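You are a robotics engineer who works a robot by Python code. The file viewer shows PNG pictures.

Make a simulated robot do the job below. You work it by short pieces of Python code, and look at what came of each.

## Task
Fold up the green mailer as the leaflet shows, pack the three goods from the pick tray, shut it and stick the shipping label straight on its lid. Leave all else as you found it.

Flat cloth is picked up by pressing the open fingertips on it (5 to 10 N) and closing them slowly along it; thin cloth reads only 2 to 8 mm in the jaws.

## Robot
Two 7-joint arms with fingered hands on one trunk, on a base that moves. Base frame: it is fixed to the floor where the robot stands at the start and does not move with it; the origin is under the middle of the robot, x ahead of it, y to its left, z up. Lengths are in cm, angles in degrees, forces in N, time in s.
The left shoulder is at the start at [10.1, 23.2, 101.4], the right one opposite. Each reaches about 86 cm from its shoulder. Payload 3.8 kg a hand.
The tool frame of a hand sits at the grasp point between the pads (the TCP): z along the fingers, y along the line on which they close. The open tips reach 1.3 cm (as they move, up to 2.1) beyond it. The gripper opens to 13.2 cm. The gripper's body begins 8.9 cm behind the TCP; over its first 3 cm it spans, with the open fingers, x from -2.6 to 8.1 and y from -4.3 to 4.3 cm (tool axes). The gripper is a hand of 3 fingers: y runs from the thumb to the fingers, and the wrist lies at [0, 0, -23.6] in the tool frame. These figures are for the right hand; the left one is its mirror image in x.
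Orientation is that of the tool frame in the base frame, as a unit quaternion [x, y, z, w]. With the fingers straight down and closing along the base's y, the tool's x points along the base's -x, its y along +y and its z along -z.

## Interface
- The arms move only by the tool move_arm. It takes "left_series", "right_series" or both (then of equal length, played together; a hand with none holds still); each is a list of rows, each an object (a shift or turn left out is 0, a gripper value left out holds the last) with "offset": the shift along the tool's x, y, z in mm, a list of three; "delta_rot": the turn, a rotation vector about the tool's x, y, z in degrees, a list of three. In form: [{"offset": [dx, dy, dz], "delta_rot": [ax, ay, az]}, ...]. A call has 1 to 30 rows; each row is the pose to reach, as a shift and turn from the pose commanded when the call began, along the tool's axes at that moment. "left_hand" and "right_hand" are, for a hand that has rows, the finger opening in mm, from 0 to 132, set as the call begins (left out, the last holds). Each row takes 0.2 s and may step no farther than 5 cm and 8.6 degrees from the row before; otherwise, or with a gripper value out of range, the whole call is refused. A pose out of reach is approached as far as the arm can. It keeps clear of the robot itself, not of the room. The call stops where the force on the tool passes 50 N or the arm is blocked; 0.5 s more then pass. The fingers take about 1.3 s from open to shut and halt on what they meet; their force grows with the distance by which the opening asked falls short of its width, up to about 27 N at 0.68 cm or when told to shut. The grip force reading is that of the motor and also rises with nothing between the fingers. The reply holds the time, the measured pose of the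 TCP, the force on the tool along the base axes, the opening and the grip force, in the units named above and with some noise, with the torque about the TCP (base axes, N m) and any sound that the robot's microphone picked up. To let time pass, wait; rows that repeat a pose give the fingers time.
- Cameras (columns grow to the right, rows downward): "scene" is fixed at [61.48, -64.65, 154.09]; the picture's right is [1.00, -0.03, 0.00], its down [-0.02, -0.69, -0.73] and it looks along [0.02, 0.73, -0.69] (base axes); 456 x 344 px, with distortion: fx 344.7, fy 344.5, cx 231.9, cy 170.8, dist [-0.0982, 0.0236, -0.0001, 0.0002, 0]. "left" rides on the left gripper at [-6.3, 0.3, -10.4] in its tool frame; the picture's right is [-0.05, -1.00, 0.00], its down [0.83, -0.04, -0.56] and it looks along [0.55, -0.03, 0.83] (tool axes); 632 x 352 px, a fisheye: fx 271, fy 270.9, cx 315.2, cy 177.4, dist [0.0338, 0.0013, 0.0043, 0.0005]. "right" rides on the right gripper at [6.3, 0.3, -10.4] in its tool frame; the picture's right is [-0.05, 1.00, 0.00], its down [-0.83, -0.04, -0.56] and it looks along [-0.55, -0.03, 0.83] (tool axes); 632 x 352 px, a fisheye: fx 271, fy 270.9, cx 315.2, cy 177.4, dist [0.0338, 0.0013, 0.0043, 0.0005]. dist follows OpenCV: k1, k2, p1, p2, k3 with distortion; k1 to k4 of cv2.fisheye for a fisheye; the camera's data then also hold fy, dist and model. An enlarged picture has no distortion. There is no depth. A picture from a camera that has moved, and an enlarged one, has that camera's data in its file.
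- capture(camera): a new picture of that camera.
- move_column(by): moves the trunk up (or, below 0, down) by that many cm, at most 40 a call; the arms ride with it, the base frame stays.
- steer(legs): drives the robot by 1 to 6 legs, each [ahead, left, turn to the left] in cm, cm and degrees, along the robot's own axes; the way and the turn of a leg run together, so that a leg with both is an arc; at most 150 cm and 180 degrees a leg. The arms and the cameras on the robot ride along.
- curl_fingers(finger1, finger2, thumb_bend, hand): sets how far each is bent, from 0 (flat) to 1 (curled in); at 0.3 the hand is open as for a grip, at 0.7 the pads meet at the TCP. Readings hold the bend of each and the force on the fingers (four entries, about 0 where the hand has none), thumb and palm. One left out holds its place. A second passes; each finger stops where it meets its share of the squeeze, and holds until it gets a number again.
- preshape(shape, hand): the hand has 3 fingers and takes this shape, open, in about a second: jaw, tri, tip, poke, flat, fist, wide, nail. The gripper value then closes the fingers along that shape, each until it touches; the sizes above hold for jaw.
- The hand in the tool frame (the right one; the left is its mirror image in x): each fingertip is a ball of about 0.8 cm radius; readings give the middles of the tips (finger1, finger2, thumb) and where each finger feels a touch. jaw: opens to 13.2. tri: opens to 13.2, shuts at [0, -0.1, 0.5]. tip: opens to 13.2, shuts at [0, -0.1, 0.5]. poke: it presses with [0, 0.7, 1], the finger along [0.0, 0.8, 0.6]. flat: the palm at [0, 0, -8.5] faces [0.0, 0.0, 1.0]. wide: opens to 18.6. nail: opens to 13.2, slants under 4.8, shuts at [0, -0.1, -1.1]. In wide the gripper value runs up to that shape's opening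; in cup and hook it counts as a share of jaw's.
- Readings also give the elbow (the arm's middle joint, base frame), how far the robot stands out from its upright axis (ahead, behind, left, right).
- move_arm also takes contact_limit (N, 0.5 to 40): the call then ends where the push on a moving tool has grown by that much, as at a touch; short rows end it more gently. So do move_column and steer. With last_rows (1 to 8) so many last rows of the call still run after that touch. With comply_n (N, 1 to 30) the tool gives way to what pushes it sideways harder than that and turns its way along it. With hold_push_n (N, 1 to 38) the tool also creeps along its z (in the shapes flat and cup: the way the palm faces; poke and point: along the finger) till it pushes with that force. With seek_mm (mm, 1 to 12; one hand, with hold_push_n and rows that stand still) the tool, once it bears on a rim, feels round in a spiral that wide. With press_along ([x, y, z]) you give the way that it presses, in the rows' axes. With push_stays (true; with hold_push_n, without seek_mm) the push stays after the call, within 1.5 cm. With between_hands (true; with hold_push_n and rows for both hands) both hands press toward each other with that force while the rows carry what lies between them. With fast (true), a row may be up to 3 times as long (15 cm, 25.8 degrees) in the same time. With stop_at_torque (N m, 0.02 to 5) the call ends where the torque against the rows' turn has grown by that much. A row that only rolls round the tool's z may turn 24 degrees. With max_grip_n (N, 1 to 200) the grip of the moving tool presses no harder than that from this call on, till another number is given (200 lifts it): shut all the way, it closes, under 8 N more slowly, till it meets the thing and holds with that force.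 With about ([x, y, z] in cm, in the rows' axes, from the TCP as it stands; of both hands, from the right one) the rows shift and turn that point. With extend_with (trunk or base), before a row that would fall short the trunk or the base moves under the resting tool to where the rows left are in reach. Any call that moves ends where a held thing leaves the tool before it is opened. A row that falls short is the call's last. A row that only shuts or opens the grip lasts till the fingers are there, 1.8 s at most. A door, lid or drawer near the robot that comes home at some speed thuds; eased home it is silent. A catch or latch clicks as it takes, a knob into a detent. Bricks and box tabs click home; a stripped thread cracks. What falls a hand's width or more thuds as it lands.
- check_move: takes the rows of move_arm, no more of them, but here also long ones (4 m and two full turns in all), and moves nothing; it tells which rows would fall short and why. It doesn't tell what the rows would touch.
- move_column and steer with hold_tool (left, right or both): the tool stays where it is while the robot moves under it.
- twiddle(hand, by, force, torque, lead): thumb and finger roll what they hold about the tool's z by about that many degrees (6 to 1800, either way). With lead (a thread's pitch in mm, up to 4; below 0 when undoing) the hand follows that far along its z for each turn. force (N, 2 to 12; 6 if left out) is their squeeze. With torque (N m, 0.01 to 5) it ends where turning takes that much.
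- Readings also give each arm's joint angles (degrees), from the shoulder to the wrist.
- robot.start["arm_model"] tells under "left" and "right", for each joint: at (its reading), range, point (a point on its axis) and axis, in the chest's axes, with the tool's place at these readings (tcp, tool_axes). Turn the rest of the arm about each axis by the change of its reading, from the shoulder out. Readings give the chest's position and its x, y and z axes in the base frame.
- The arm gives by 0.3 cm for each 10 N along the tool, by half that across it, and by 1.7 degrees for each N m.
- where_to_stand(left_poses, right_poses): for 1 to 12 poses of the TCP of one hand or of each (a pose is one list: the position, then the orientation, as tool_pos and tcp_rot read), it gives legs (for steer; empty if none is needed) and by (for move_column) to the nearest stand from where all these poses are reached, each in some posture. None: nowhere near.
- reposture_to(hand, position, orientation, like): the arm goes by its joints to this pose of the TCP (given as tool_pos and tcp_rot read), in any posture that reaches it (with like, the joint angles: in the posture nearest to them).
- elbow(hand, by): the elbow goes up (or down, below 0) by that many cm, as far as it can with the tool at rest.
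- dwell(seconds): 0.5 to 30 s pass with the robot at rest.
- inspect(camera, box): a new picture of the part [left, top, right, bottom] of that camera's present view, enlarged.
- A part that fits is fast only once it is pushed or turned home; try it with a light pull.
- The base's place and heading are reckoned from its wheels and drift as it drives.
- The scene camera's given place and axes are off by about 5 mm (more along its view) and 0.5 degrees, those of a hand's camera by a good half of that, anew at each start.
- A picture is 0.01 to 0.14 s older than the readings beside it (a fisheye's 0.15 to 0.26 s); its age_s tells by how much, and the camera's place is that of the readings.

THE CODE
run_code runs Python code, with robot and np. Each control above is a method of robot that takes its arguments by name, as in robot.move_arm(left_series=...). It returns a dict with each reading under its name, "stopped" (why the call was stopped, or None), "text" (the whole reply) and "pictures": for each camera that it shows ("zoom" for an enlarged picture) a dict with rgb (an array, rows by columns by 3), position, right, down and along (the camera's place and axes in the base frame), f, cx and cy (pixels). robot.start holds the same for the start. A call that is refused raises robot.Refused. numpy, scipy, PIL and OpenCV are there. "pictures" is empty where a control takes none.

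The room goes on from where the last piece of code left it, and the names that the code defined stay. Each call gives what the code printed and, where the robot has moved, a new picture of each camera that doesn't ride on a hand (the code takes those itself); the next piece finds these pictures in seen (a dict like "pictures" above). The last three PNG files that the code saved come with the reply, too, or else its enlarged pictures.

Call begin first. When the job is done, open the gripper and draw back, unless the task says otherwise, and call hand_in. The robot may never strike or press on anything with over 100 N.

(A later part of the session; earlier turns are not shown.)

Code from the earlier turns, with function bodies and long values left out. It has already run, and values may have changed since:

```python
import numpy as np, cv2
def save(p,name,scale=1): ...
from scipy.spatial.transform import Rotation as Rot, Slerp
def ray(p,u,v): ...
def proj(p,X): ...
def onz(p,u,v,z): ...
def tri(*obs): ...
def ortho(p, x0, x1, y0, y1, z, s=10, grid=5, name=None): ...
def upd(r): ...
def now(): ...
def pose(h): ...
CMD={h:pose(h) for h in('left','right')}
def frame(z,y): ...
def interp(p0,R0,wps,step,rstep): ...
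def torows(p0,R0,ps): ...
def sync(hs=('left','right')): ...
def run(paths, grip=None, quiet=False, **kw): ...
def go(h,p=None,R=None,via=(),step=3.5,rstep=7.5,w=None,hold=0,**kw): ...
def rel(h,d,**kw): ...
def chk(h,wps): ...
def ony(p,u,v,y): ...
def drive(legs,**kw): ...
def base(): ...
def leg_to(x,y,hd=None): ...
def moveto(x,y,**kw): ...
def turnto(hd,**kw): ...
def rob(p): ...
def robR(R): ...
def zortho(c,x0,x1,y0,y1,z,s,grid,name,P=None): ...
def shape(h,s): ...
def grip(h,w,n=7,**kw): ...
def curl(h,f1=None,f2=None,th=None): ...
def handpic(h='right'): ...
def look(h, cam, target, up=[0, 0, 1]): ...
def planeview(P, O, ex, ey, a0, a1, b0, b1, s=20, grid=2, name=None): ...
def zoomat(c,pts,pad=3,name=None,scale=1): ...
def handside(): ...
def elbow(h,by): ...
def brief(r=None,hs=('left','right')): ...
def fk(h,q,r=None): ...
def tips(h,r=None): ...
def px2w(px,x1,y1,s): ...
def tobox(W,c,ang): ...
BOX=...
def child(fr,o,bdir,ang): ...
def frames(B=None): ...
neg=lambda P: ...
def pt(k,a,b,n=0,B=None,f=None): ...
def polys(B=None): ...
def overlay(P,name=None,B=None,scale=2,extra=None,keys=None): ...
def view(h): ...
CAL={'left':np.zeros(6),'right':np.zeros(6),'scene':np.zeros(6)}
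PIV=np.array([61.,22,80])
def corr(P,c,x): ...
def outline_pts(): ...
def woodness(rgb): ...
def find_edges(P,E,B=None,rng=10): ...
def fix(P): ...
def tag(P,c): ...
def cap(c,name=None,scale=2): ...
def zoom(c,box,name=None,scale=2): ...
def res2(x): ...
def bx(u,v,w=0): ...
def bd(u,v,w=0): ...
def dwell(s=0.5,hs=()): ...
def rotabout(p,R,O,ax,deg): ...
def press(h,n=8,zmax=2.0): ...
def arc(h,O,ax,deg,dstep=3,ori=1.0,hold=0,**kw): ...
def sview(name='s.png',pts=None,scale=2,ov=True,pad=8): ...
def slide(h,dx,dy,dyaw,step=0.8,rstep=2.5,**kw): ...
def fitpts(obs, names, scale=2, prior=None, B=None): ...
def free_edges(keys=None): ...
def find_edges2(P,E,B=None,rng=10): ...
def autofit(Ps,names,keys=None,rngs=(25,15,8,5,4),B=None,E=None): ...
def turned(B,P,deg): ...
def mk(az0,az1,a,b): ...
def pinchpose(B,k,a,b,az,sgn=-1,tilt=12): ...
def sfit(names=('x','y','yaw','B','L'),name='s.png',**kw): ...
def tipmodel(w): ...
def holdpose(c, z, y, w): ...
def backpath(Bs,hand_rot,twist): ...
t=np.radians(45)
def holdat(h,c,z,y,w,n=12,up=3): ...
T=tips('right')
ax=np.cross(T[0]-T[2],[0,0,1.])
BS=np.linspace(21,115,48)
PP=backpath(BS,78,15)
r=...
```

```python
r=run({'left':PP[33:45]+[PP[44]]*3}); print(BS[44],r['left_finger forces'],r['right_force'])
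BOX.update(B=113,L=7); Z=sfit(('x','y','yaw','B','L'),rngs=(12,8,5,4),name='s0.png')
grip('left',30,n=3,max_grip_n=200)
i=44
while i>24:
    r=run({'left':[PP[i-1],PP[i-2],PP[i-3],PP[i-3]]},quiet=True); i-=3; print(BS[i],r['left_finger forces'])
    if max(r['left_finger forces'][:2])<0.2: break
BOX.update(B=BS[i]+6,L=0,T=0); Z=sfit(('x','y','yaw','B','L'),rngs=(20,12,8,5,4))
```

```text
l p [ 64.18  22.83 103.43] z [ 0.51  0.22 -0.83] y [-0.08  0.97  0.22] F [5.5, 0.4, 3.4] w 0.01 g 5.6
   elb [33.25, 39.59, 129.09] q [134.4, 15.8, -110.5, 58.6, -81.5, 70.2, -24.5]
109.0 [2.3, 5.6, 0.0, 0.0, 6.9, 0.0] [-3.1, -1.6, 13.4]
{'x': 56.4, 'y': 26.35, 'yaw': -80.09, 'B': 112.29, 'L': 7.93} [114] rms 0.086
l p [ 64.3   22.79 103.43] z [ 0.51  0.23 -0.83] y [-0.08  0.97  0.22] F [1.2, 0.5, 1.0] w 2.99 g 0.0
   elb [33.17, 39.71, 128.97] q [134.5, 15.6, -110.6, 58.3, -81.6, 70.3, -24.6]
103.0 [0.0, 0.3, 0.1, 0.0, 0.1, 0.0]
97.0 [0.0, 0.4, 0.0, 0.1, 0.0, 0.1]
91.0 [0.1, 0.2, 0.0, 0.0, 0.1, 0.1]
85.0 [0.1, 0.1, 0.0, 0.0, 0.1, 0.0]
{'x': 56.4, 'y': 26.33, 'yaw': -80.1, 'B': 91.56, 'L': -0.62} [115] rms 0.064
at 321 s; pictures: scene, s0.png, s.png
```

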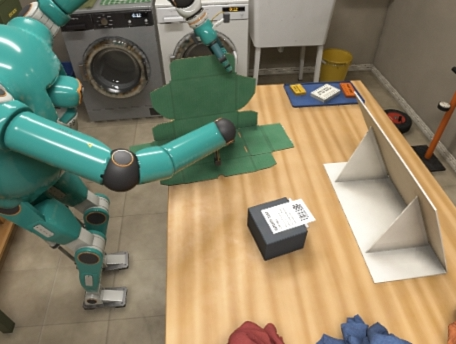

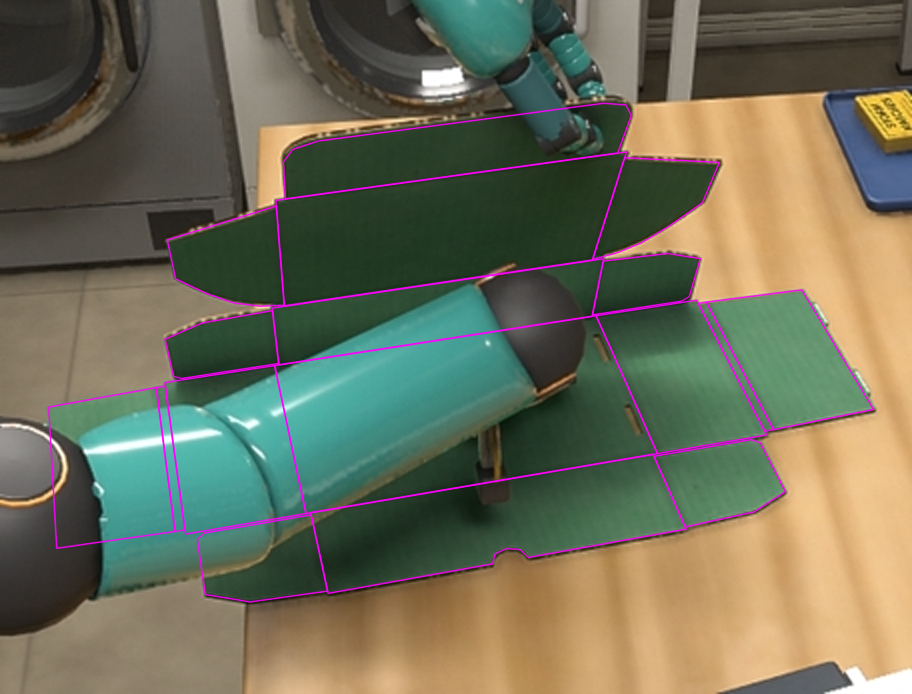

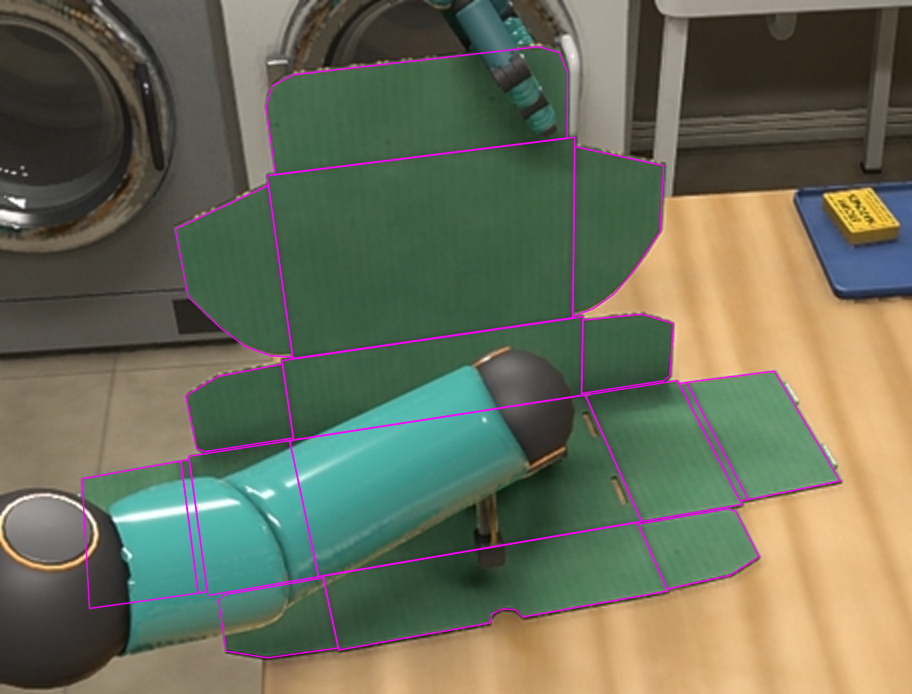

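```python
r=run({'left':[PP[i-1],PP[i-2],PP[i-2]]}); print(r['left_finger forces'])
grip('left',60,n=3,quiet=True)
p,R=CMD['left']; go('left',p-R.apply([0,0,9]))
go('left',[40,62,122],frame([0.6,-0.3,-0.7],[0.3,1,0]),w=132)
rel('right',[0,-2,4]); go('right',[45,2,102],frame([0.3,0.3,-0.9],[0,1,0]))
Z=sfit(); dwell(10); Z=sfit()
```

```text
l p [ 62.29  34.87 106.45] z [ 0.5  -0.1  -0.86] y [-0.11  0.98 -0.18] F [-0.3, 0.1, 1.4] w 3.03 g 0.1
   elb [30.13, 58.59, 132.63] q [133.2, 50.3, -107.3, 88.2, -81.3, 53.4, -19.6]
[0.0, 0.0, 0.1, 0.0, 0.0, 0.1]
l p [ 57.72  36.   113.85] z [ 0.5  -0.1  -0.86] y [-0.11  0.98 -0.18] F [-0.2, 0.7, 1.0] w 5.94 g 0.0
   elb [26.43, 60.87, 135.86] q [140.8, 57.4, -103.7, 94.9, -76.9, 61.6, -19.9]
l p [ 39.72  61.95 121.77] z [ 0.62 -0.31 -0.72] y [ 0.36  0.93 -0.09] F [-0.6, 0.7, -0.3] w 13.18 g 0.1
   elb [1.02, 79.04, 123.47] q [146.9, 120.1, -94.7, 117.3, -63.7, 73.5, -81.8]
r p [56.23 24.18 85.37] z [-0.14  0.69 -0.71] y [-0.99 -0.15  0.05] F [-0.7, -0.3, 0.0] w 10.87 g 0.0
   elb [36.3, -11.12, 105.51] q [76.5, 44.5, -58.7, 71.5, 113.8, -63.8, -154.3]
r p [ 45.17   1.79 102.09] z [ 0.3   0.3  -0.91] y [-0.09  0.95  0.28] F [-0.6, -0.3, 1.1] w 10.87 g 0.0
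   elb [19.33, -28.48, 123.65] q [88.1, 100.6, -58.9, 129.7, 101.5, -63.7, -34.9]
{'x': 56.4, 'y': 26.33, 'yaw': -80.18, 'B': 79.22, 'L': -2.59} [118] rms 0.079
{'x': 56.39, 'y': 26.34, 'yaw': -80.18, 'B': 79.23, 'L': -2.58} [119] rms 0.081
at 341 s; pictures: scene, s.png
```

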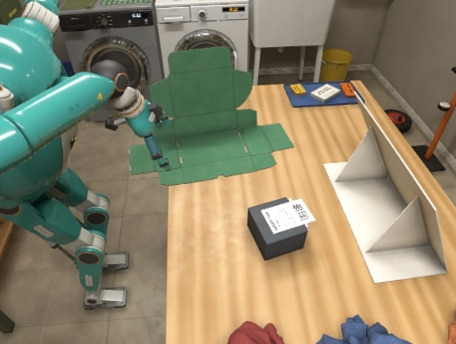

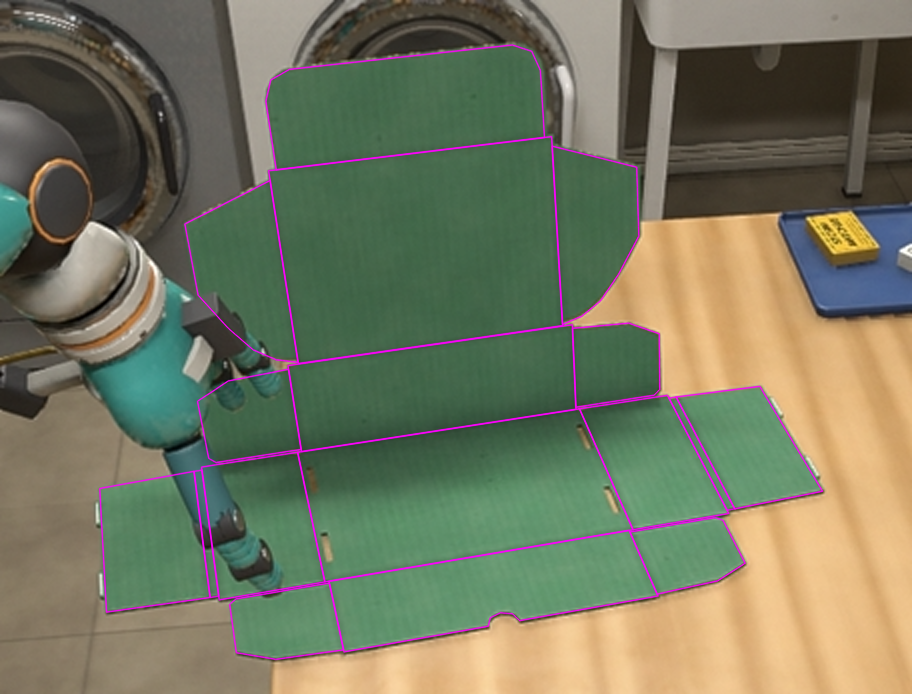

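```python
go('right',[42,2,112],frame([0.3,0.3,-0.9],[0,1,0]),w=132)
moveto(2,38)
def hview(h,cam,target,up,pts=None,name=None):
    p,R=look(h,np.array(cam,float),target,up); go(h,p,R,quiet=True); dwell(0.5)
    return zoomat(h,np.vstack(list(polys().values())) if pts is None else pts,pad=6)
def recal(Ps,Z,names=('x','y','yaw'),keys=None):
    # pose of the box from hand views; shift the scene camera so that it agrees
    Bs=dict(BOX); autofit([Z],list(names),B=Bs,rngs=(8,5,4),keys=keys); autofit(Ps,['x','y','yaw'],keys=keys)
    dyaw=BOX['yaw']-Bs['yaw']; Q=Rot.from_euler('z',dyaw,degrees=True); c=CAL['scene']
    Rn=Q*Rot.from_rotvec(np.radians(c[:3])); t=Q.apply(PIV+c[3:]-[Bs['x'],Bs['y'],80])+[BOX['x'],BOX['y'],80]-PIV
    CAL['scene']=np.r_[np.degrees(Rn.as_rotvec()),t]; print('scene cal',CAL['scene'])
Zs=zoomat('scene',np.vstack(list(polys().values())),pad=8)
p,R=look('right',np.array([42,10,120.]),[56,24,80],[-1,0,0]); chk('right',[(p,R)])
Zr=hview('right',[42,10,120],[56,24,80],[-1,0,0]); brief()
recal([Zr],Zs,keys=['F','FL','FR','IL','IR']); overlay(Zr,'r.png',scale=1.5)
```

```text
r p [ 42.4    1.69 112.  ] z [ 0.3   0.3  -0.91] y [-0.1   0.95  0.28] F [0.0, 0.4, 0.2] w 13.07 g 0.1
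   elb [17.68, -28.59, 125.91] q [99.0, 102.7, -51.9, 126.6, 114.6, -77.6, -35.1]
[2.15, 37.24, 4.4] None [47.9, 28.0, 62.2, 60.4]
every row is in reach
right fingertips at the last pose, as now bent (base frame): [[43.7, 20.6, 111.3], [46.0, 20.9, 110.6], [45.6, 6.7, 105.9]]
l p [ 41.54  76.02 121.79] z [ 0.62 -0.31 -0.72] y [ 0.36  0.93 -0.09] F [-0.1, 0.1, 0.4] w 13.18 g 0.1
r p [ 45.4   13.68 108.95] z [-0.27  0.32 -0.91] y [-0.05  0.94  0.35] F [0.3, 0.7, 0.2] w 13.07 g 0.0
   elb [3.01, 92.82, 123.56] q [147.1, 120.0, -94.4, 117.3, -63.8, 73.8, -81.6]
   elb [28.56, -10.92, 122.44] q [95.9, 85.8, -57.5, 97.8, 128.9, -101.6, -48.1]
{'x': 56.38, 'y': 26.34, 'yaw': -80.17} [66] rms 0.042
{'x': 56.45, 'y': 26.3, 'yaw': -80.29} [66] rms 0.06
scene cal [-0.22  0.14 -2.68 -0.95  0.43  0.19]
at 346 s; pictures: scene, r.png
```

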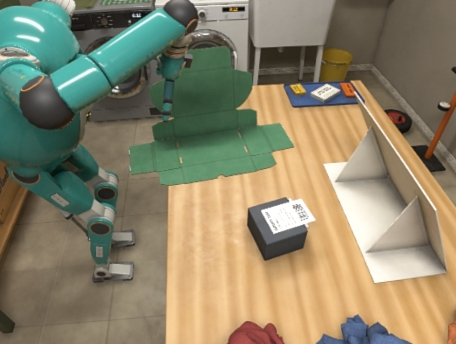

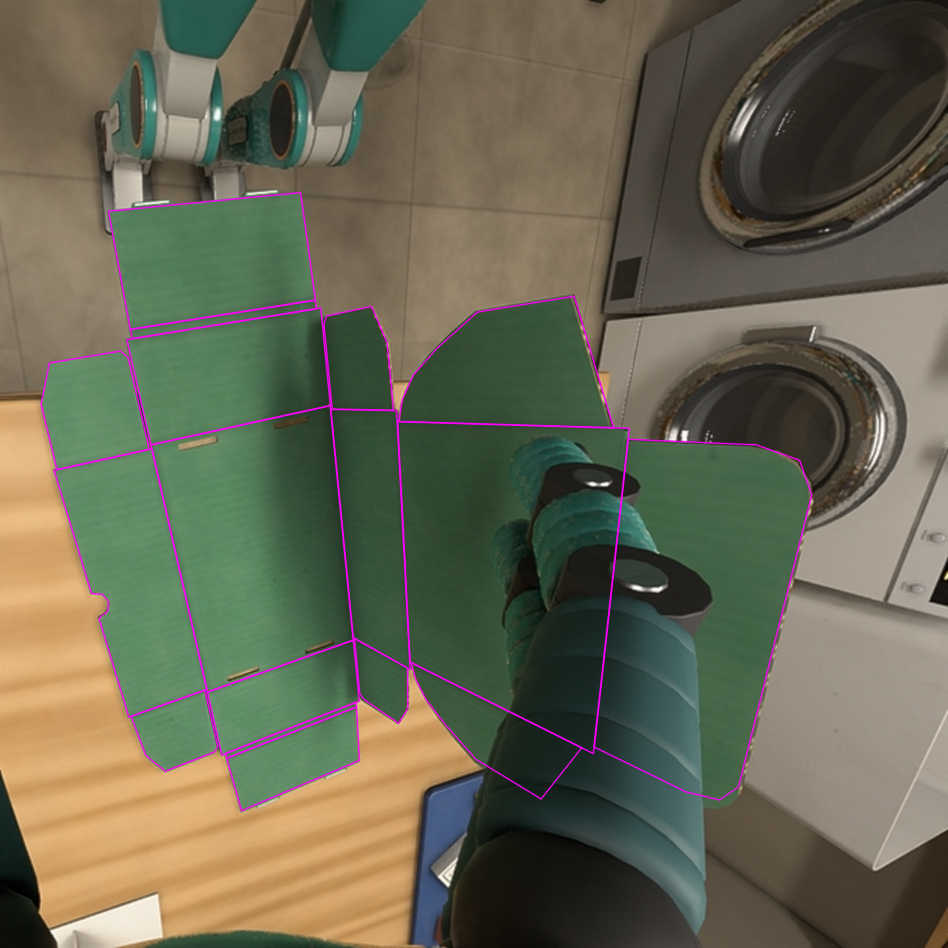

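```python
f=frames(); O,a,b,n=f['T']; t=np.radians(28)
Rg=frame(-b*np.cos(t)-n*np.sin(t),-n); pg=pt('T',0,4.0)-Rg.apply([0,0,0.4])
TGT=dict(x=52.5,y=43.,yaw=-178.)
def carry(p,R,B0,T,lift,n=45):
    out=[]; c0=np.array([B0['x'],B0['y'],0]); 
    pe,_=rotabout(p,R,c0,[0,0,1],T['yaw']-B0['yaw']); pe=pe+[T['x']-B0['x'],T['y']-B0['y'],0]
    for s in np.linspace(0,1,n)[1:]:
        s=s*s*(3-2*s)*0.5+0.5*s
        out.append((p+(pe-p)*s+[0,0,lift],Rot.from_euler('z',(T['yaw']-B0['yaw'])*s,degrees=True)*R))
    return out
PP=carry(pg,Rg,BOX,TGT,2.0); print(pg,PP[-1][0],PP[-1][1].as_matrix())
chk('right',[(pg+b*7+[0,-6,0],Rg),(pg+b*7,Rg),(pg,Rg)]+PP[::6]+[PP[-1]])
```

```text
[ 54.19  39.53 106.15] [ 65.92  43.47 108.15] [[-0.03  0.97  0.25]
 [ 1.    0.03  0.01]
 [ 0.    0.25 -0.97]]
every row is in reach
right fingertips at the last pose, as now bent (base frame): [[73.2, 44.6, 109.4], [73.3, 42.2, 109.4], [58.8, 42.9, 105.8]]
at 346 s; pictures: scene
```

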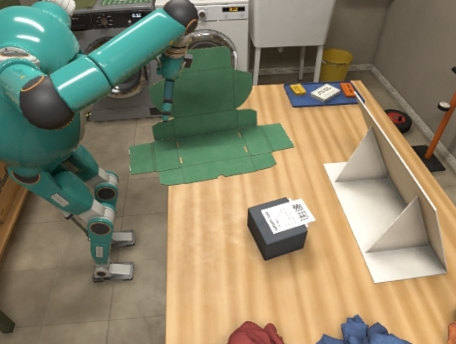

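```python
go('right',pg+b*8+[-3,-10,0],Rg,w=50); go('right',pg+b*7,Rg); go('right',pg,Rg,step=1.5)
grip('right',8,n=5,quiet=True); grip('right',0,n=6,max_grip_n=10); print(now()['right_finger forces'])
rel('right',[0,0,2],step=0.5,hold=2)
Z=sview()
```

```text
r p [ 50.76  31.11 113.85] z [-0.04  0.25 -0.97] y [-0.16  0.95  0.26] F [-0.7, 0.6, 0.2] w 5.53 g 0.5
   elb [37.67, 1.36, 125.83] q [114.4, 60.0, -61.3, 90.4, 115.4, -97.5, -32.6]
r p [ 53.76  40.86 112.95] z [-0.04  0.25 -0.97] y [-0.16  0.95  0.26] F [-0.7, -0.3, 0.5] w 5.04 g 0.0
   elb [40.57, 10.48, 126.08] q [117.7, 42.8, -64.5, 74.2, 110.5, -95.6, -32.9]
r p [ 54.2   39.31 106.  ] z [-0.04  0.26 -0.97] y [-0.16  0.95  0.26] F [-0.1, -0.1, -0.6] w 5.04 g 0.0
   elb [41.01, 7.98, 122.0] q [109.5, 45.6, -66.0, 81.8, 106.6, -89.2, -32.9]
r p [ 54.23  39.36 105.93] z [-0.04  0.25 -0.97] y [-0.16  0.95  0.26] F [-0.1, -0.3, 0.1] w 0.68 g 10.0
   elb [41.01, 7.98, 122.0] q [109.6, 45.5, -66.0, 81.6, 106.6, -89.3, -33.0]
[2.5, 3.6, 0.0, 0.0, 6.0, 0.1]
r p [ 54.35  39.25 108.12] z [-0.04  0.26 -0.97] y [-0.16  0.95  0.26] F [0.1, 0.3, -0.7] w 0.65 g 10.0
   elb [40.5, 8.2, 123.46] q [111.3, 45.2, -65.0, 79.7, 107.6, -91.5, -33.4]
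at 356 s; pictures: scene, s.png
```

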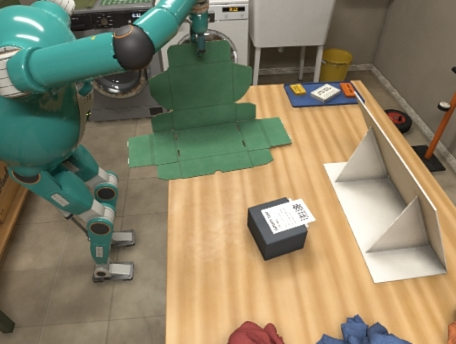

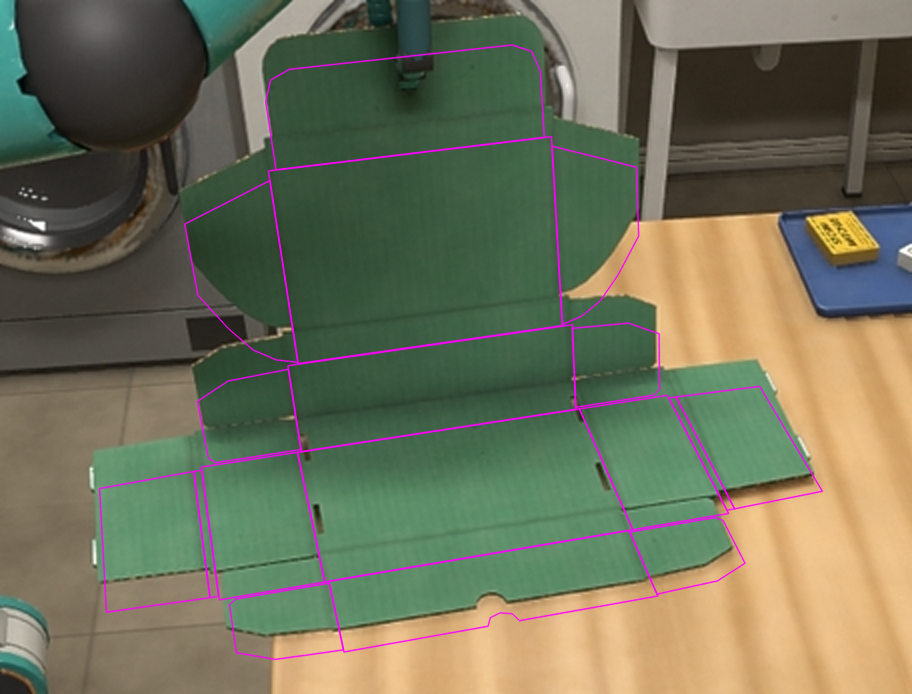

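```python
r=run({'right':PP+[PP[-1]]*2}); print(r['right_finger forces'])
rel('right',[0,0,-1.9],step=0.4,hold=2)
BOX.update(TGT); Z=sfit(('x','y','yaw','B','L'),rngs=(35,25,15,8,5,4))
```

```text
r p [ 65.94  43.19 108.02] z [ 0.25  0.01 -0.97] y [0.97 0.03 0.25] F [-0.6, 0.1, -0.9] w 0.33 g 9.9
   elb [40.02, 21.64, 125.82] q [122.5, 24.5, -79.6, 45.7, 94.3, -88.9, 50.2]
[2.5, 5.5, 0.1, 0.1, 8.1, 0.0]
r p [ 65.86  43.18 106.55] z [ 0.26  0.02 -0.97] y [0.97 0.03 0.26] F [1.9, 0.8, 5.2] w 0.29 g 9.9
   elb [40.4, 20.6, 125.22] q [120.9, 25.2, -79.6, 48.4, 93.2, -87.4, 51.8]
{'x': 55.7, 'y': 43.56, 'yaw': -180.49, 'B': 85.48, 'L': -1.13} [115] rms 0.102
at 367 s; pictures: scene, s.png
```

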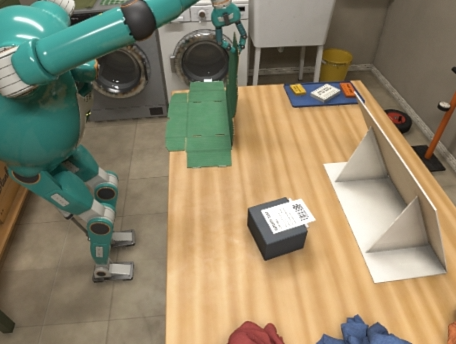

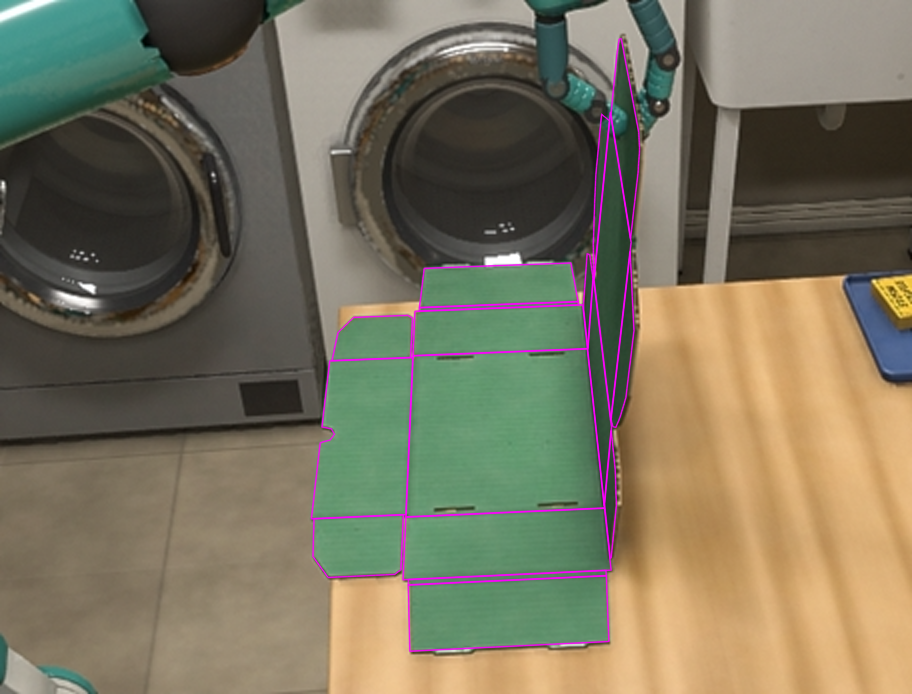

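```python
rel('right',[0,0,0.9],step=0.4,hold=2)
r=arc('right',CMD['right'][0],[0,0,1],2.5,hold=1)
rel('right',[-7,0.5,0.3],step=0.7,hold=2)
BOX.update(x=51,yaw=-178,B=90); Z=sfit(('x','y','yaw','B','L'),rngs=(35,25,15,8,5,4))
```

```text
r p [ 65.91  43.15 107.18] z [ 0.25  0.01 -0.97] y [0.97 0.03 0.25] F [0.0, -0.5, -0.1] w 0.29 g 10.0
   elb [39.9, 20.77, 125.23] q [121.4, 25.0, -79.3, 47.5, 93.4, -88.3, 51.2]
r p [ 65.9   43.2  107.21] z [ 0.25  0.02 -0.97] y [0.97 0.07 0.25] F [0.3, -0.1, -1.0] w 0.24 g 10.0
   elb [40.32, 20.74, 125.59] q [121.2, 25.3, -78.9, 47.9, 93.4, -88.0, 49.1]
r p [ 59.04  43.85 107.42] z [ 0.25  0.02 -0.97] y [0.97 0.07 0.25] F [-0.5, 0.2, -0.3] w 0.24 g 9.8
   elb [40.32, 16.51, 127.17] q [123.1, 33.6, -79.6, 72.0, 95.7, -88.0, 65.5]
{'x': 52.39, 'y': 44.52, 'yaw': -182.21, 'B': 108.22, 'L': -24.14} [66] rms 0.104
at 372 s; pictures: scene, s.png
```

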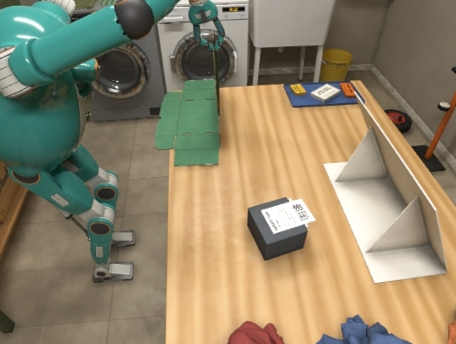

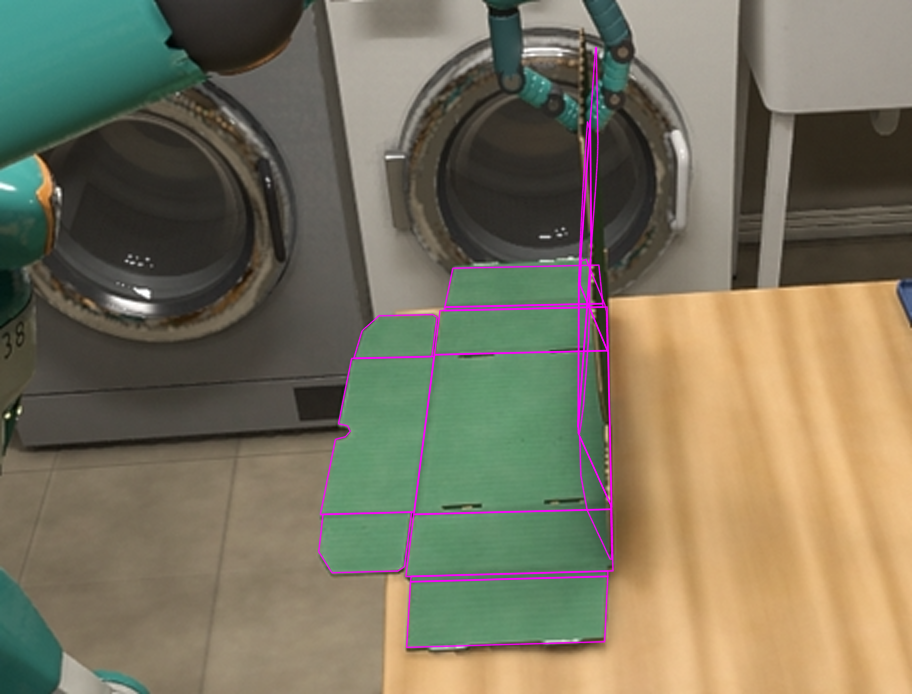

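```python
rel('right',[0.6,0,-0.6],step=0.3,hold=2)
BOX.update(B=90,L=0,T=0); Z=sfit(('x','y','yaw'),rngs=(15,8,5,4),keys=['F','FL','FR','IL','IR'])
t=np.radians(45); zl=bd(0,np.sin(t),-np.cos(t)); yl=bd(-1,0)
pl,Rl=holdpose(bx(1,-17.3,1.1),zl,yl,80); print(pl)
chk('left',[(pl+[0,4,8],Rl),(pl,Rl)])
def backpath2(Bs,hand_rot):
    p0,R0=CMD['right']; B0=BOX['B']; out=[]; off=p0+R0.apply([0,0,0.4])-pt('T',0,4.0)
    print('off',off)
    for b in Bs:
        s=(b-B0)/(Bs[-1]-B0); e=min(1,(b-B0)/22)
        f=frames({**BOX,'B':b,'L':8*e,'T':2*e}); R=Rot.from_rotvec(bd(0,1)*np.radians(hand_rot*s))*R0
        out.append((pt('T',0,4.0,f=f)+Rot.from_rotvec(bd(0,1)*np.radians(b-B0)).apply(off)-R.apply([0,0,0.4]),R))
    return out
PP=backpath2(np.linspace(92,124,17),5); chk('right',PP[::4])
```

```text
r p [ 59.55  43.81 106.74] z [ 0.25  0.02 -0.97] y [0.97 0.07 0.25] F [0.2, -0.3, 0.0] w 0.24 g 10.0
   elb [40.46, 16.77, 126.64] q [122.4, 33.1, -79.8, 71.0, 95.2, -87.5, 64.8]
{'x': 52.35, 'y': 44.41, 'yaw': -182.28} [62] rms 0.129
[52.02 61.62 81.94]
every row is in reach
left fingertips at the last pose, as now bent (base frame): [[59.2, 59.9, 83.2], [59.4, 61.7, 81.6], [44.5, 61.5, 81.1]]
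off [-0.51 -0.12  0.06]
every row is in reach
right fingertips at the last pose, as now bent (base frame): [[43.7, 45.7, 100.2], [43.6, 43.3, 100.2], [42.2, 44.3, 99.8]]
at 373 s; pictures: scene, s.png
```

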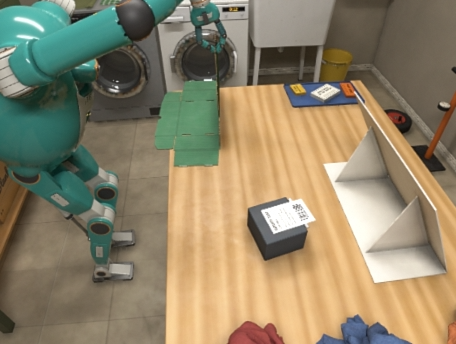

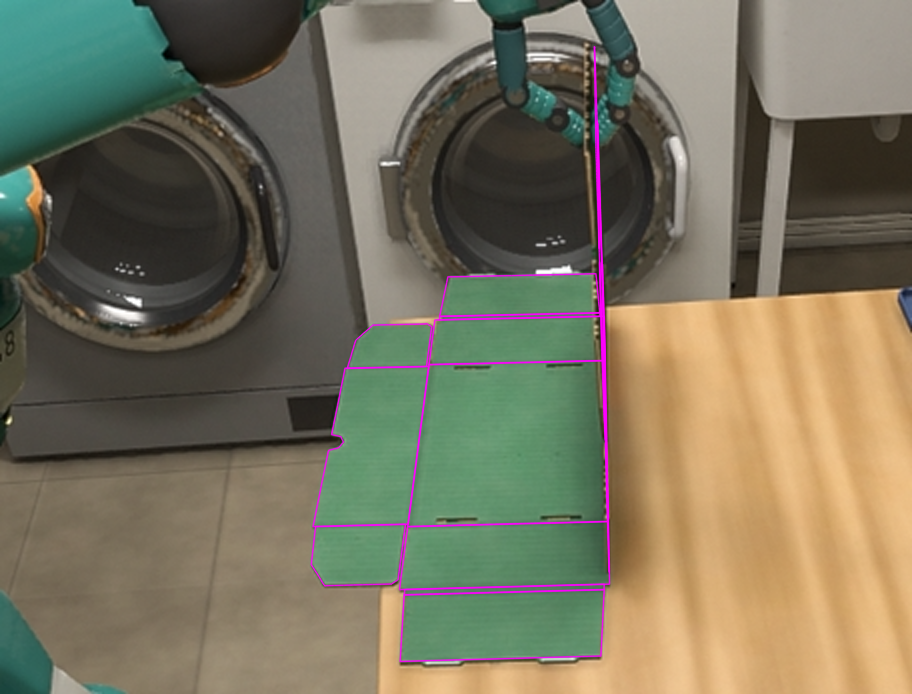

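```python
def balance(h,n=12,it=8):
    for i in range(it):
        ff=now()[h+'_finger forces']; a=ff[0]+ff[1]; b=ff[4]
        if abs(a-b)<0.35*n and abs(a+b-n)<0.25*n: break
        T=tips(h); Fm=T[int(np.argmin(T[:2,2]))] if a<0.3 else (T[0]*ff[0]+T[1]*ff[1])/a
        da=np.clip((n/2-a)*0.035,-0.15,0.22); db=np.clip((n/2-b)*0.035,-0.15,0.22)
        ax=np.cross(Fm-T[2],[0,0,1.]); ang=-np.degrees((da-db)/np.linalg.norm(Fm-T[2]))
        p,R=rotabout(*CMD[h],(Fm+T[2])/2,ax,ang); run({h:[(p-[0,0,(da+db)/2],R)]*3},quiet=True)
    print(h,'hold',now()[h+'_finger forces'],now()[h+'_force'])
go('left',pl+[-2,8,12],Rl,w=80,max_grip_n=200); go('left',pl+[0,1,4],Rl)
holdat('left',bx(1,-17.2,1.1),zl,yl,80,n=8); balance('left',14); print(tips('left'))
Z=sfit(('x','y','yaw'),rngs=(8,5,4),keys=['F','FL','FR','IL'])
```

```text
l p [50.06 69.43 94.07] z [ 0.04 -0.7  -0.71] y [ 0.99 -0.04  0.1 ] F [-1.0, -0.6, 0.0] w 7.81 g 0.1
   elb [19.54, 90.62, 109.55] q [57.0, 74.9, -34.0, 84.5, -56.5, 79.7, -172.5]
l p [51.99 62.55 86.33] z [ 0.04 -0.7  -0.71] y [ 0.99 -0.04  0.1 ] F [0.2, 0.1, 0.7] w 7.81 g 0.1
   elb [22.56, 87.74, 104.8] q [57.1, 63.8, -39.6, 84.1, -65.4, 71.3, -170.1]
l p [52.09 61.39 82.25] z [ 0.03 -0.7  -0.71] y [ 0.99 -0.04  0.09] F [0.0, -0.7, 3.2] w 7.98 g 0.2
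   elb [22.89, 86.45, 102.56] q [55.4, 59.8, -41.3, 81.2, -67.8, 68.9, -172.6]
[0.1, 1.8, 0.0, 0.0, 1.1, 0.0]
left hold [0.0, 3.7, 0.0, 0.1, 7.2, 0.0] [-1.0, 0.3, 10.9]
[[56.69 59.83 82.95]
 [57.03 61.49 81.28]
 [47.14 61.19 81.35]]
{'x': 51.9, 'y': 44.82, 'yaw': -183.34} [48] rms 0.106
at 385 s; pictures: scene, s.png
```

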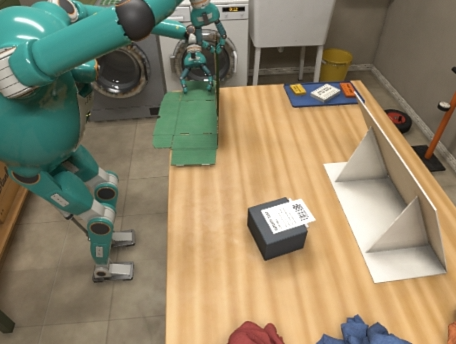

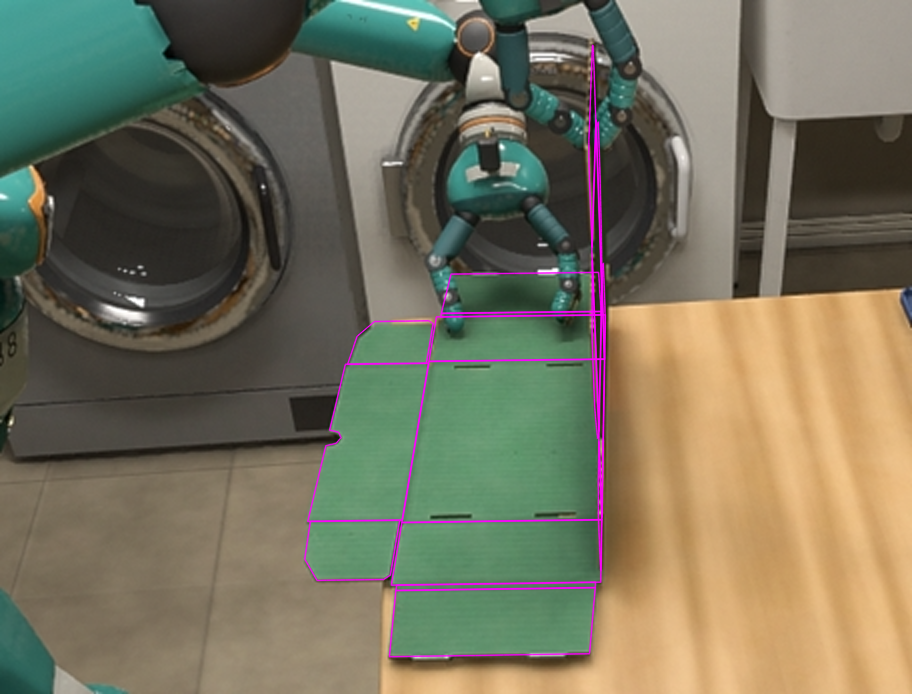

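```python
rel('left',[0,0,2],quiet=True); grip('left',55,n=4,quiet=True)
holdat('left',bx(2.4,-17.2,1.1),zl,yl,55,n=8,up=2); balance('left',15); print(tips('left'))
BOX['B']=90.5
BS=np.linspace(92,124,17); PP=backpath2(BS,5)
r=run({'right':PP[:10]+[PP[9]]*2}); print(r['right_finger forces'],r['left_finger forces'])
BOX.update(B=110,L=8,T=2); Z=sfit(('x','y','yaw','B','L'),rngs=(10,8,5,4))
```

```text
l p [50.46 61.9  82.1 ] z [ 0.06 -0.7  -0.71] y [ 0.99 -0.04  0.12] F [-1.3, -0.5, 2.5] w 5.51 g 0.2
   elb [21.06, 88.02, 102.73] q [51.6, 62.8, -39.6, 86.6, -68.0, 66.2, -172.4]
[0.1, 2.2, 0.1, 0.0, 1.0, 0.1]
left hold [0.0, 7.8, 0.1, 0.0, 6.3, 0.1] [-1.1, -1.0, 14.2]
[[53.97 60.46 82.95]
 [54.15 62.09 81.25]
 [47.05 61.65 81.45]]
off [ 0.18 -0.41  0.06]
r p [ 48.48  44.3  104.32] z [ 0.3   0.02 -0.95] y [0.95 0.07 0.3 ] F [-1.1, -0.2, 1.5] w 0.17 g 9.7
   elb [39.74, 14.02, 127.89] q [123.3, 38.0, -80.0, 100.2, 92.7, -85.7, 89.3]
[4.9, 4.3, 0.0, 0.0, 8.5, 0.0] [0.0, 10.0, 0.1, 0.1, 2.8, 0.0]
{'x': 50.86, 'y': 44.48, 'yaw': -186.18, 'B': 107.12, 'L': 8.01} [103] rms 0.118
at 399 s; pictures: scene, s.png
```

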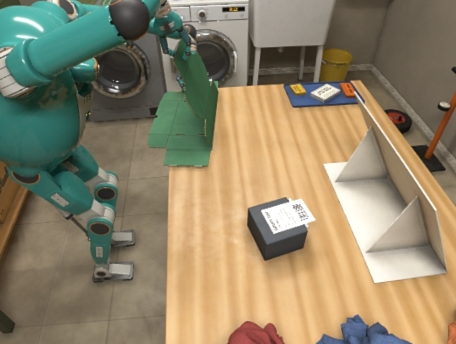

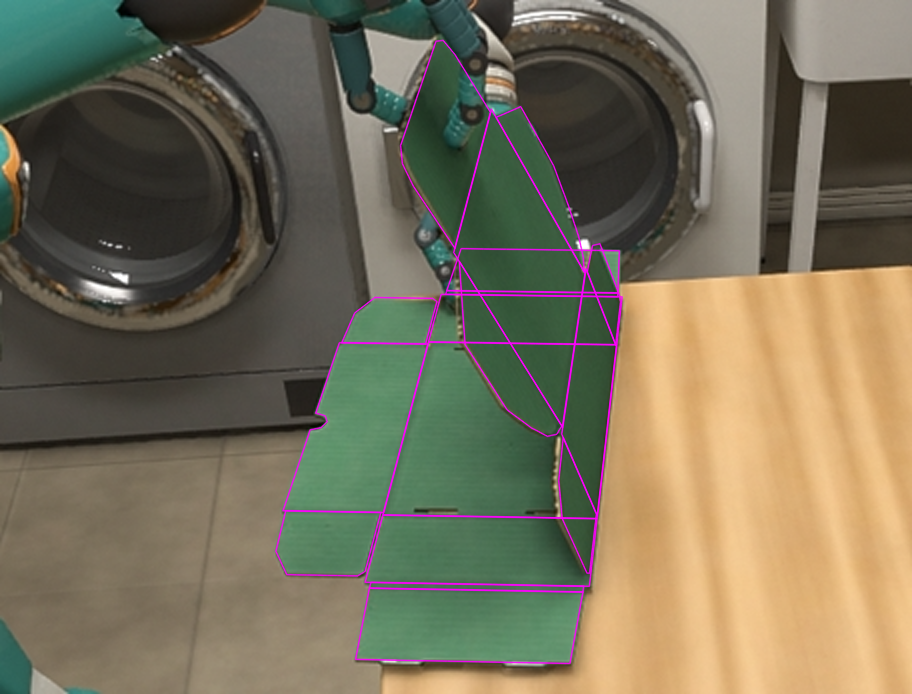

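```python
def backpath3(h,Bs,hand_rot,L1):
    p0,R0=CMD[h]; B0=BOX['B']; L0=BOX['L']; out=[]; off=p0+R0.apply([0,0,0.4])-pt('T',0,4.0); print('off',off)
    for b in Bs:
        s=(b-B0)/(Bs[-1]-B0); f=frames({**BOX,'B':b,'L':L0+(L1-L0)*s}); R=Rot.from_rotvec(bd(0,1)*np.radians(hand_rot*s))*R0
        out.append((pt('T',0,4.0,f=f)+Rot.from_rotvec(bd(0,1)*np.radians(b-B0)).apply(off)-R.apply([0,0,0.4]),R))
    return out
PQ=backpath3('right',np.linspace(110,126,7),-4,10)
r=run({'right':PQ+[PQ[-1]]*1}); print(r['right_finger forces'],r['left_finger forces'])
BOX.update(B=124,L=9); Z=sfit(('x','y','yaw','B','L'),rngs=(14,8,5,4))
```

```text
off [ 0.26 -0.13 -0.27]
r p [40.88 45.06 99.31] z [ 0.23  0.03 -0.97] y [0.97 0.06 0.23] F [1.1, -0.8, 0.8] w 0.21 g 10.1
   elb [40.68, 15.21, 126.33] q [121.4, 35.3, -81.1, 111.9, 92.2, -83.0, 103.4]
[6.1, 6.1, 0.0, 0.1, 10.7, 0.0] [0.0, 4.8, 0.1, 0.0, 7.8, 0.0]
{'x': 50.86, 'y': 44.54, 'yaw': -186.16, 'B': 128.68, 'L': 7.7} [79] rms 0.084
at 400 s; pictures: scene, s.png
```

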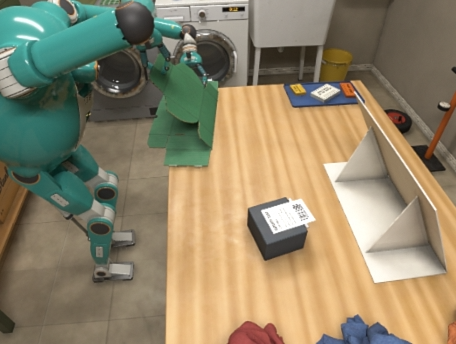

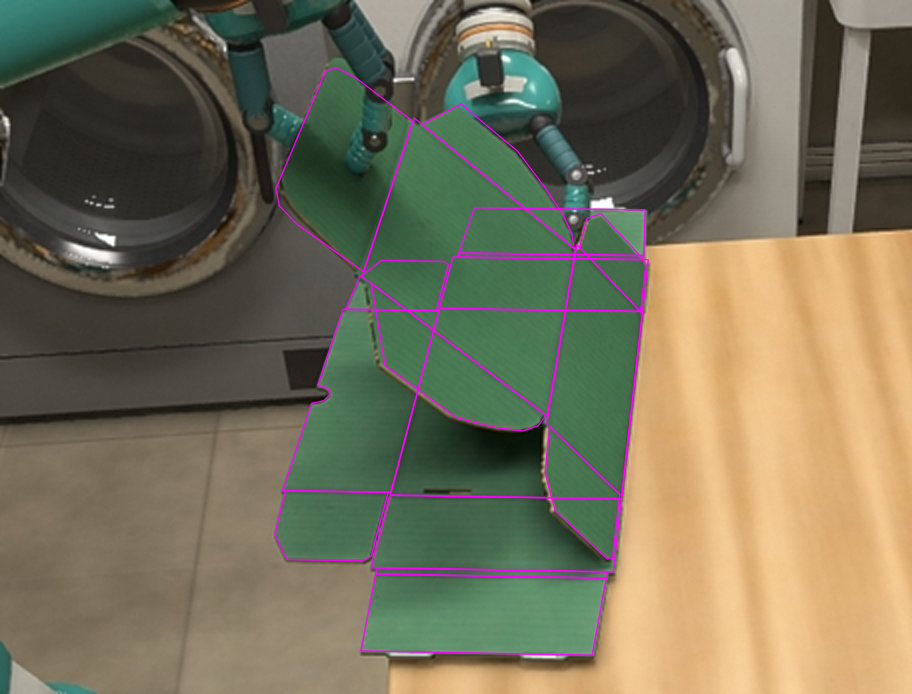

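```python
PQ=backpath3('right',np.linspace(125,92,12),0,0)
r=run({'right':PQ+[PQ[-1]]*1}); print(r['right_finger forces'],r['left_finger forces'])
grip('right',60,n=5,max_grip_n=200); dwell(3)
BOX.update(B=91,L=0,T=0); Z=sfit(('x','y','yaw','B','L'),rngs=(14,8,5,4))
overlay(cap('left'),'l.png')
```

```text
off [ 0.7  -0.23  0.13]
r p [ 58.16  43.41 106.38] z [ 0.23  0.03 -0.97] y [0.97 0.07 0.23] F [0.0, -0.8, 1.2] w 0.49 g 10.8
   elb [40.78, 15.53, 126.45] q [121.1, 34.8, -78.7, 75.0, 95.4, -87.8, 66.4]
[5.3, 3.4, 0.0, 0.0, 8.4, 0.1] [0.0, 4.5, 0.1, 0.1, 7.4, 0.0]
r p [ 58.17  43.32 106.29] z [ 0.23  0.03 -0.97] y [0.97 0.08 0.23] F [0.3, -0.2, 0.6] w 5.94 g 0.0
   elb [40.78, 15.53, 126.45] q [121.0, 34.7, -78.7, 74.8, 95.3, -87.7, 66.4]
{'x': 50.7, 'y': 44.22, 'yaw': -185.95, 'B': 88.05, 'L': 2.45} [81] rms 0.081
at 409 s; pictures: scene, s.png, l.png
```

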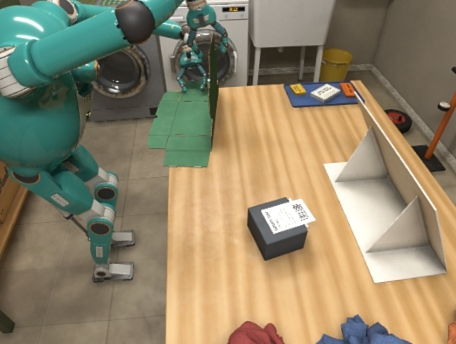

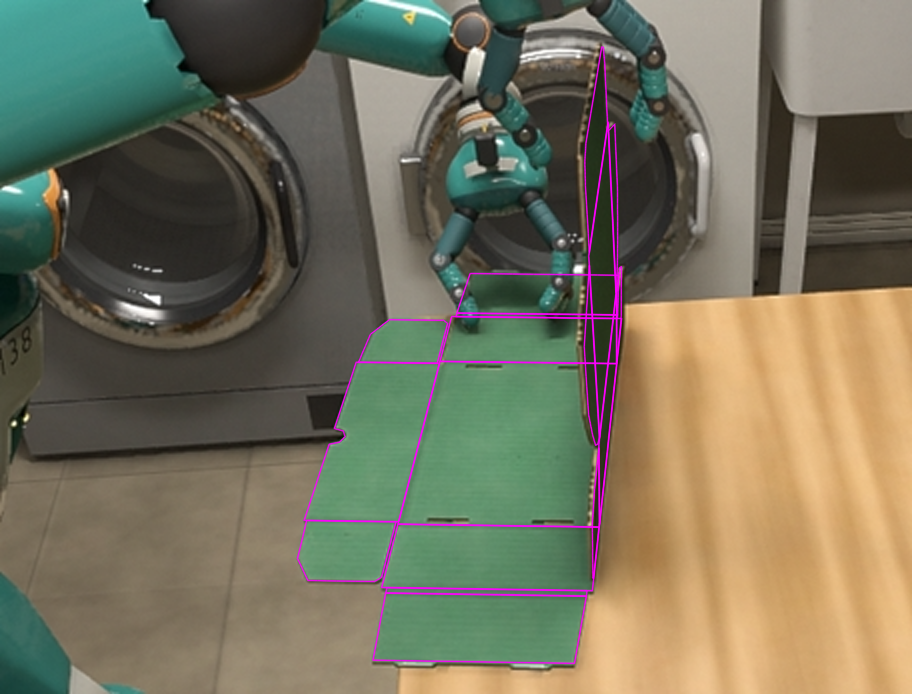

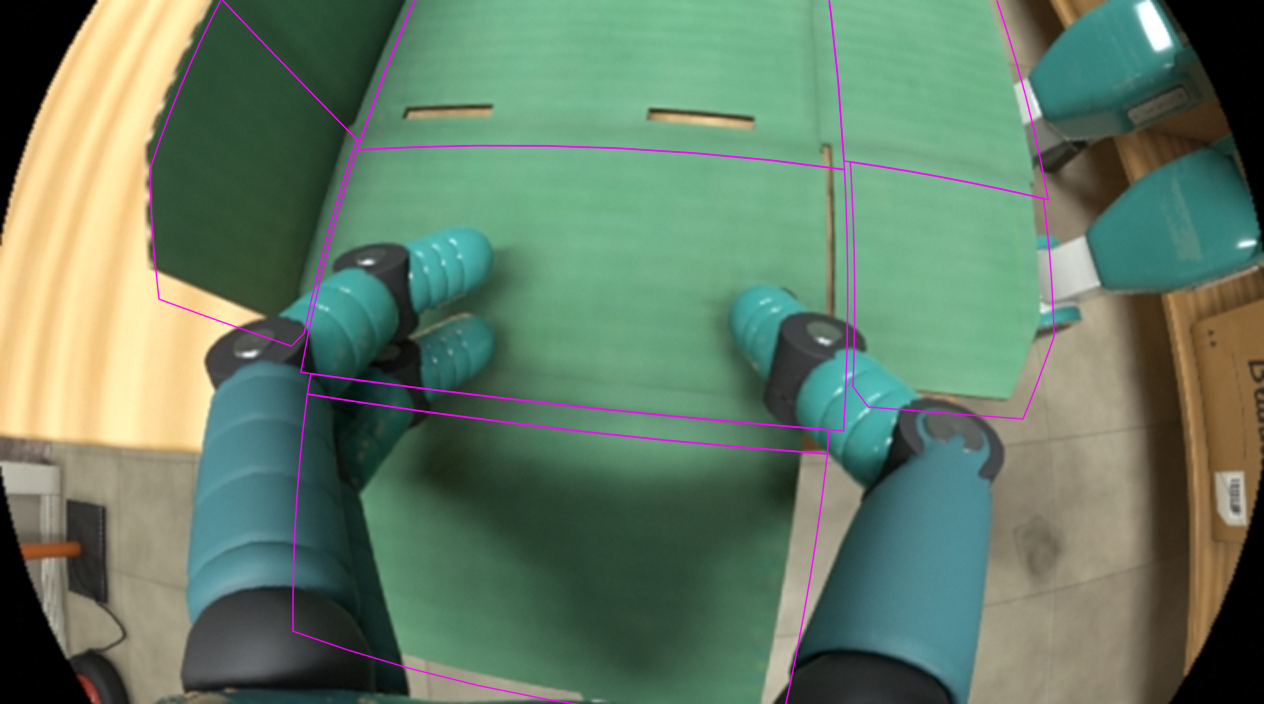

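```python
rel('right',[-1,0,7]); go('right',[42,12,112],frame([0.6,0.3,-0.7],[0,1,0]),via=[([50,25,115],frame([0.3,0.1,-0.9],[0.6,0.8,0]))],w=100)
rel('left',[0,3,5],quiet=True); go('left',[42,64,100],frame([0.3,-0.3,-0.9],[0.3,1,0]),w=120)
moveto(-5,43)
Zs=zoomat('scene',np.vstack(list(polys().values())),pad=8)
Zl=hview('left',[43,52,116],[50,44,80],[1,0,0]); brief()
recal([Zl],Zs,keys=['F','FL','FR','IL','IR']); overlay(Zl,'l.png',scale=1.5)
```

```text
r p [ 57.33  43.43 113.22] z [ 0.23  0.03 -0.97] y [0.97 0.08 0.23] F [0.5, -0.2, -0.5] w 5.94 g 0.1
   elb [39.26, 16.51, 129.89] q [127.7, 34.8, -76.5, 70.0, 99.7, -93.9, 63.6]
r p [ 42.05  11.81 111.76] z [ 0.62  0.31 -0.72] y [-0.2   0.95  0.24] F [-0.3, -0.1, 0.1] w 9.86 g 0.0
   elb [1.78, -8.97, 136.01] q [63.5, 144.0, -36.0, 143.7, 125.1, -29.2, -59.3]
l p [42.14 63.98 99.82] z [ 0.31 -0.3  -0.9 ] y [ 0.36  0.92 -0.18] F [0.5, -0.6, 0.6] w 11.86 g 0.0
   elb [14.32, 92.84, 119.07] q [64.6, 93.8, -35.5, 130.7, -81.8, 67.6, -56.3]
[-5.35, 42.52, 4.2] None [47.0, 28.0, 61.0, 54.5]
l p [ 45.88  49.27 104.6 ] z [ 0.7  -0.15 -0.7 ] y [ 0.04  0.98 -0.18] F [-0.2, -0.1, -0.3] w 11.87 g 0.0
r p [ 34.59  16.64 111.67] z [ 0.62  0.31 -0.72] y [-0.2   0.95  0.24] F [-0.3, 0.4, 0.0] w 9.86 g 0.1
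   elb [27.03, 81.97, 113.38] q [91.1, 47.7, -53.2, 124.7, -130.5, 92.4, -3.6]
   elb [-5.53, -4.42, 135.64] q [63.6, 143.8, -36.2, 143.7, 124.9, -29.3, -59.2]
{'x': 50.74, 'y': 44.24, 'yaw': -186.09} [59] rms 0.096
{'x': 50.86, 'y': 43.77, 'yaw': -186.69} [41] rms 0.073
scene cal [-0.22  0.14 -3.28 -1.05 -0.14  0.19]
at 423 s; pictures: scene, l.png
```

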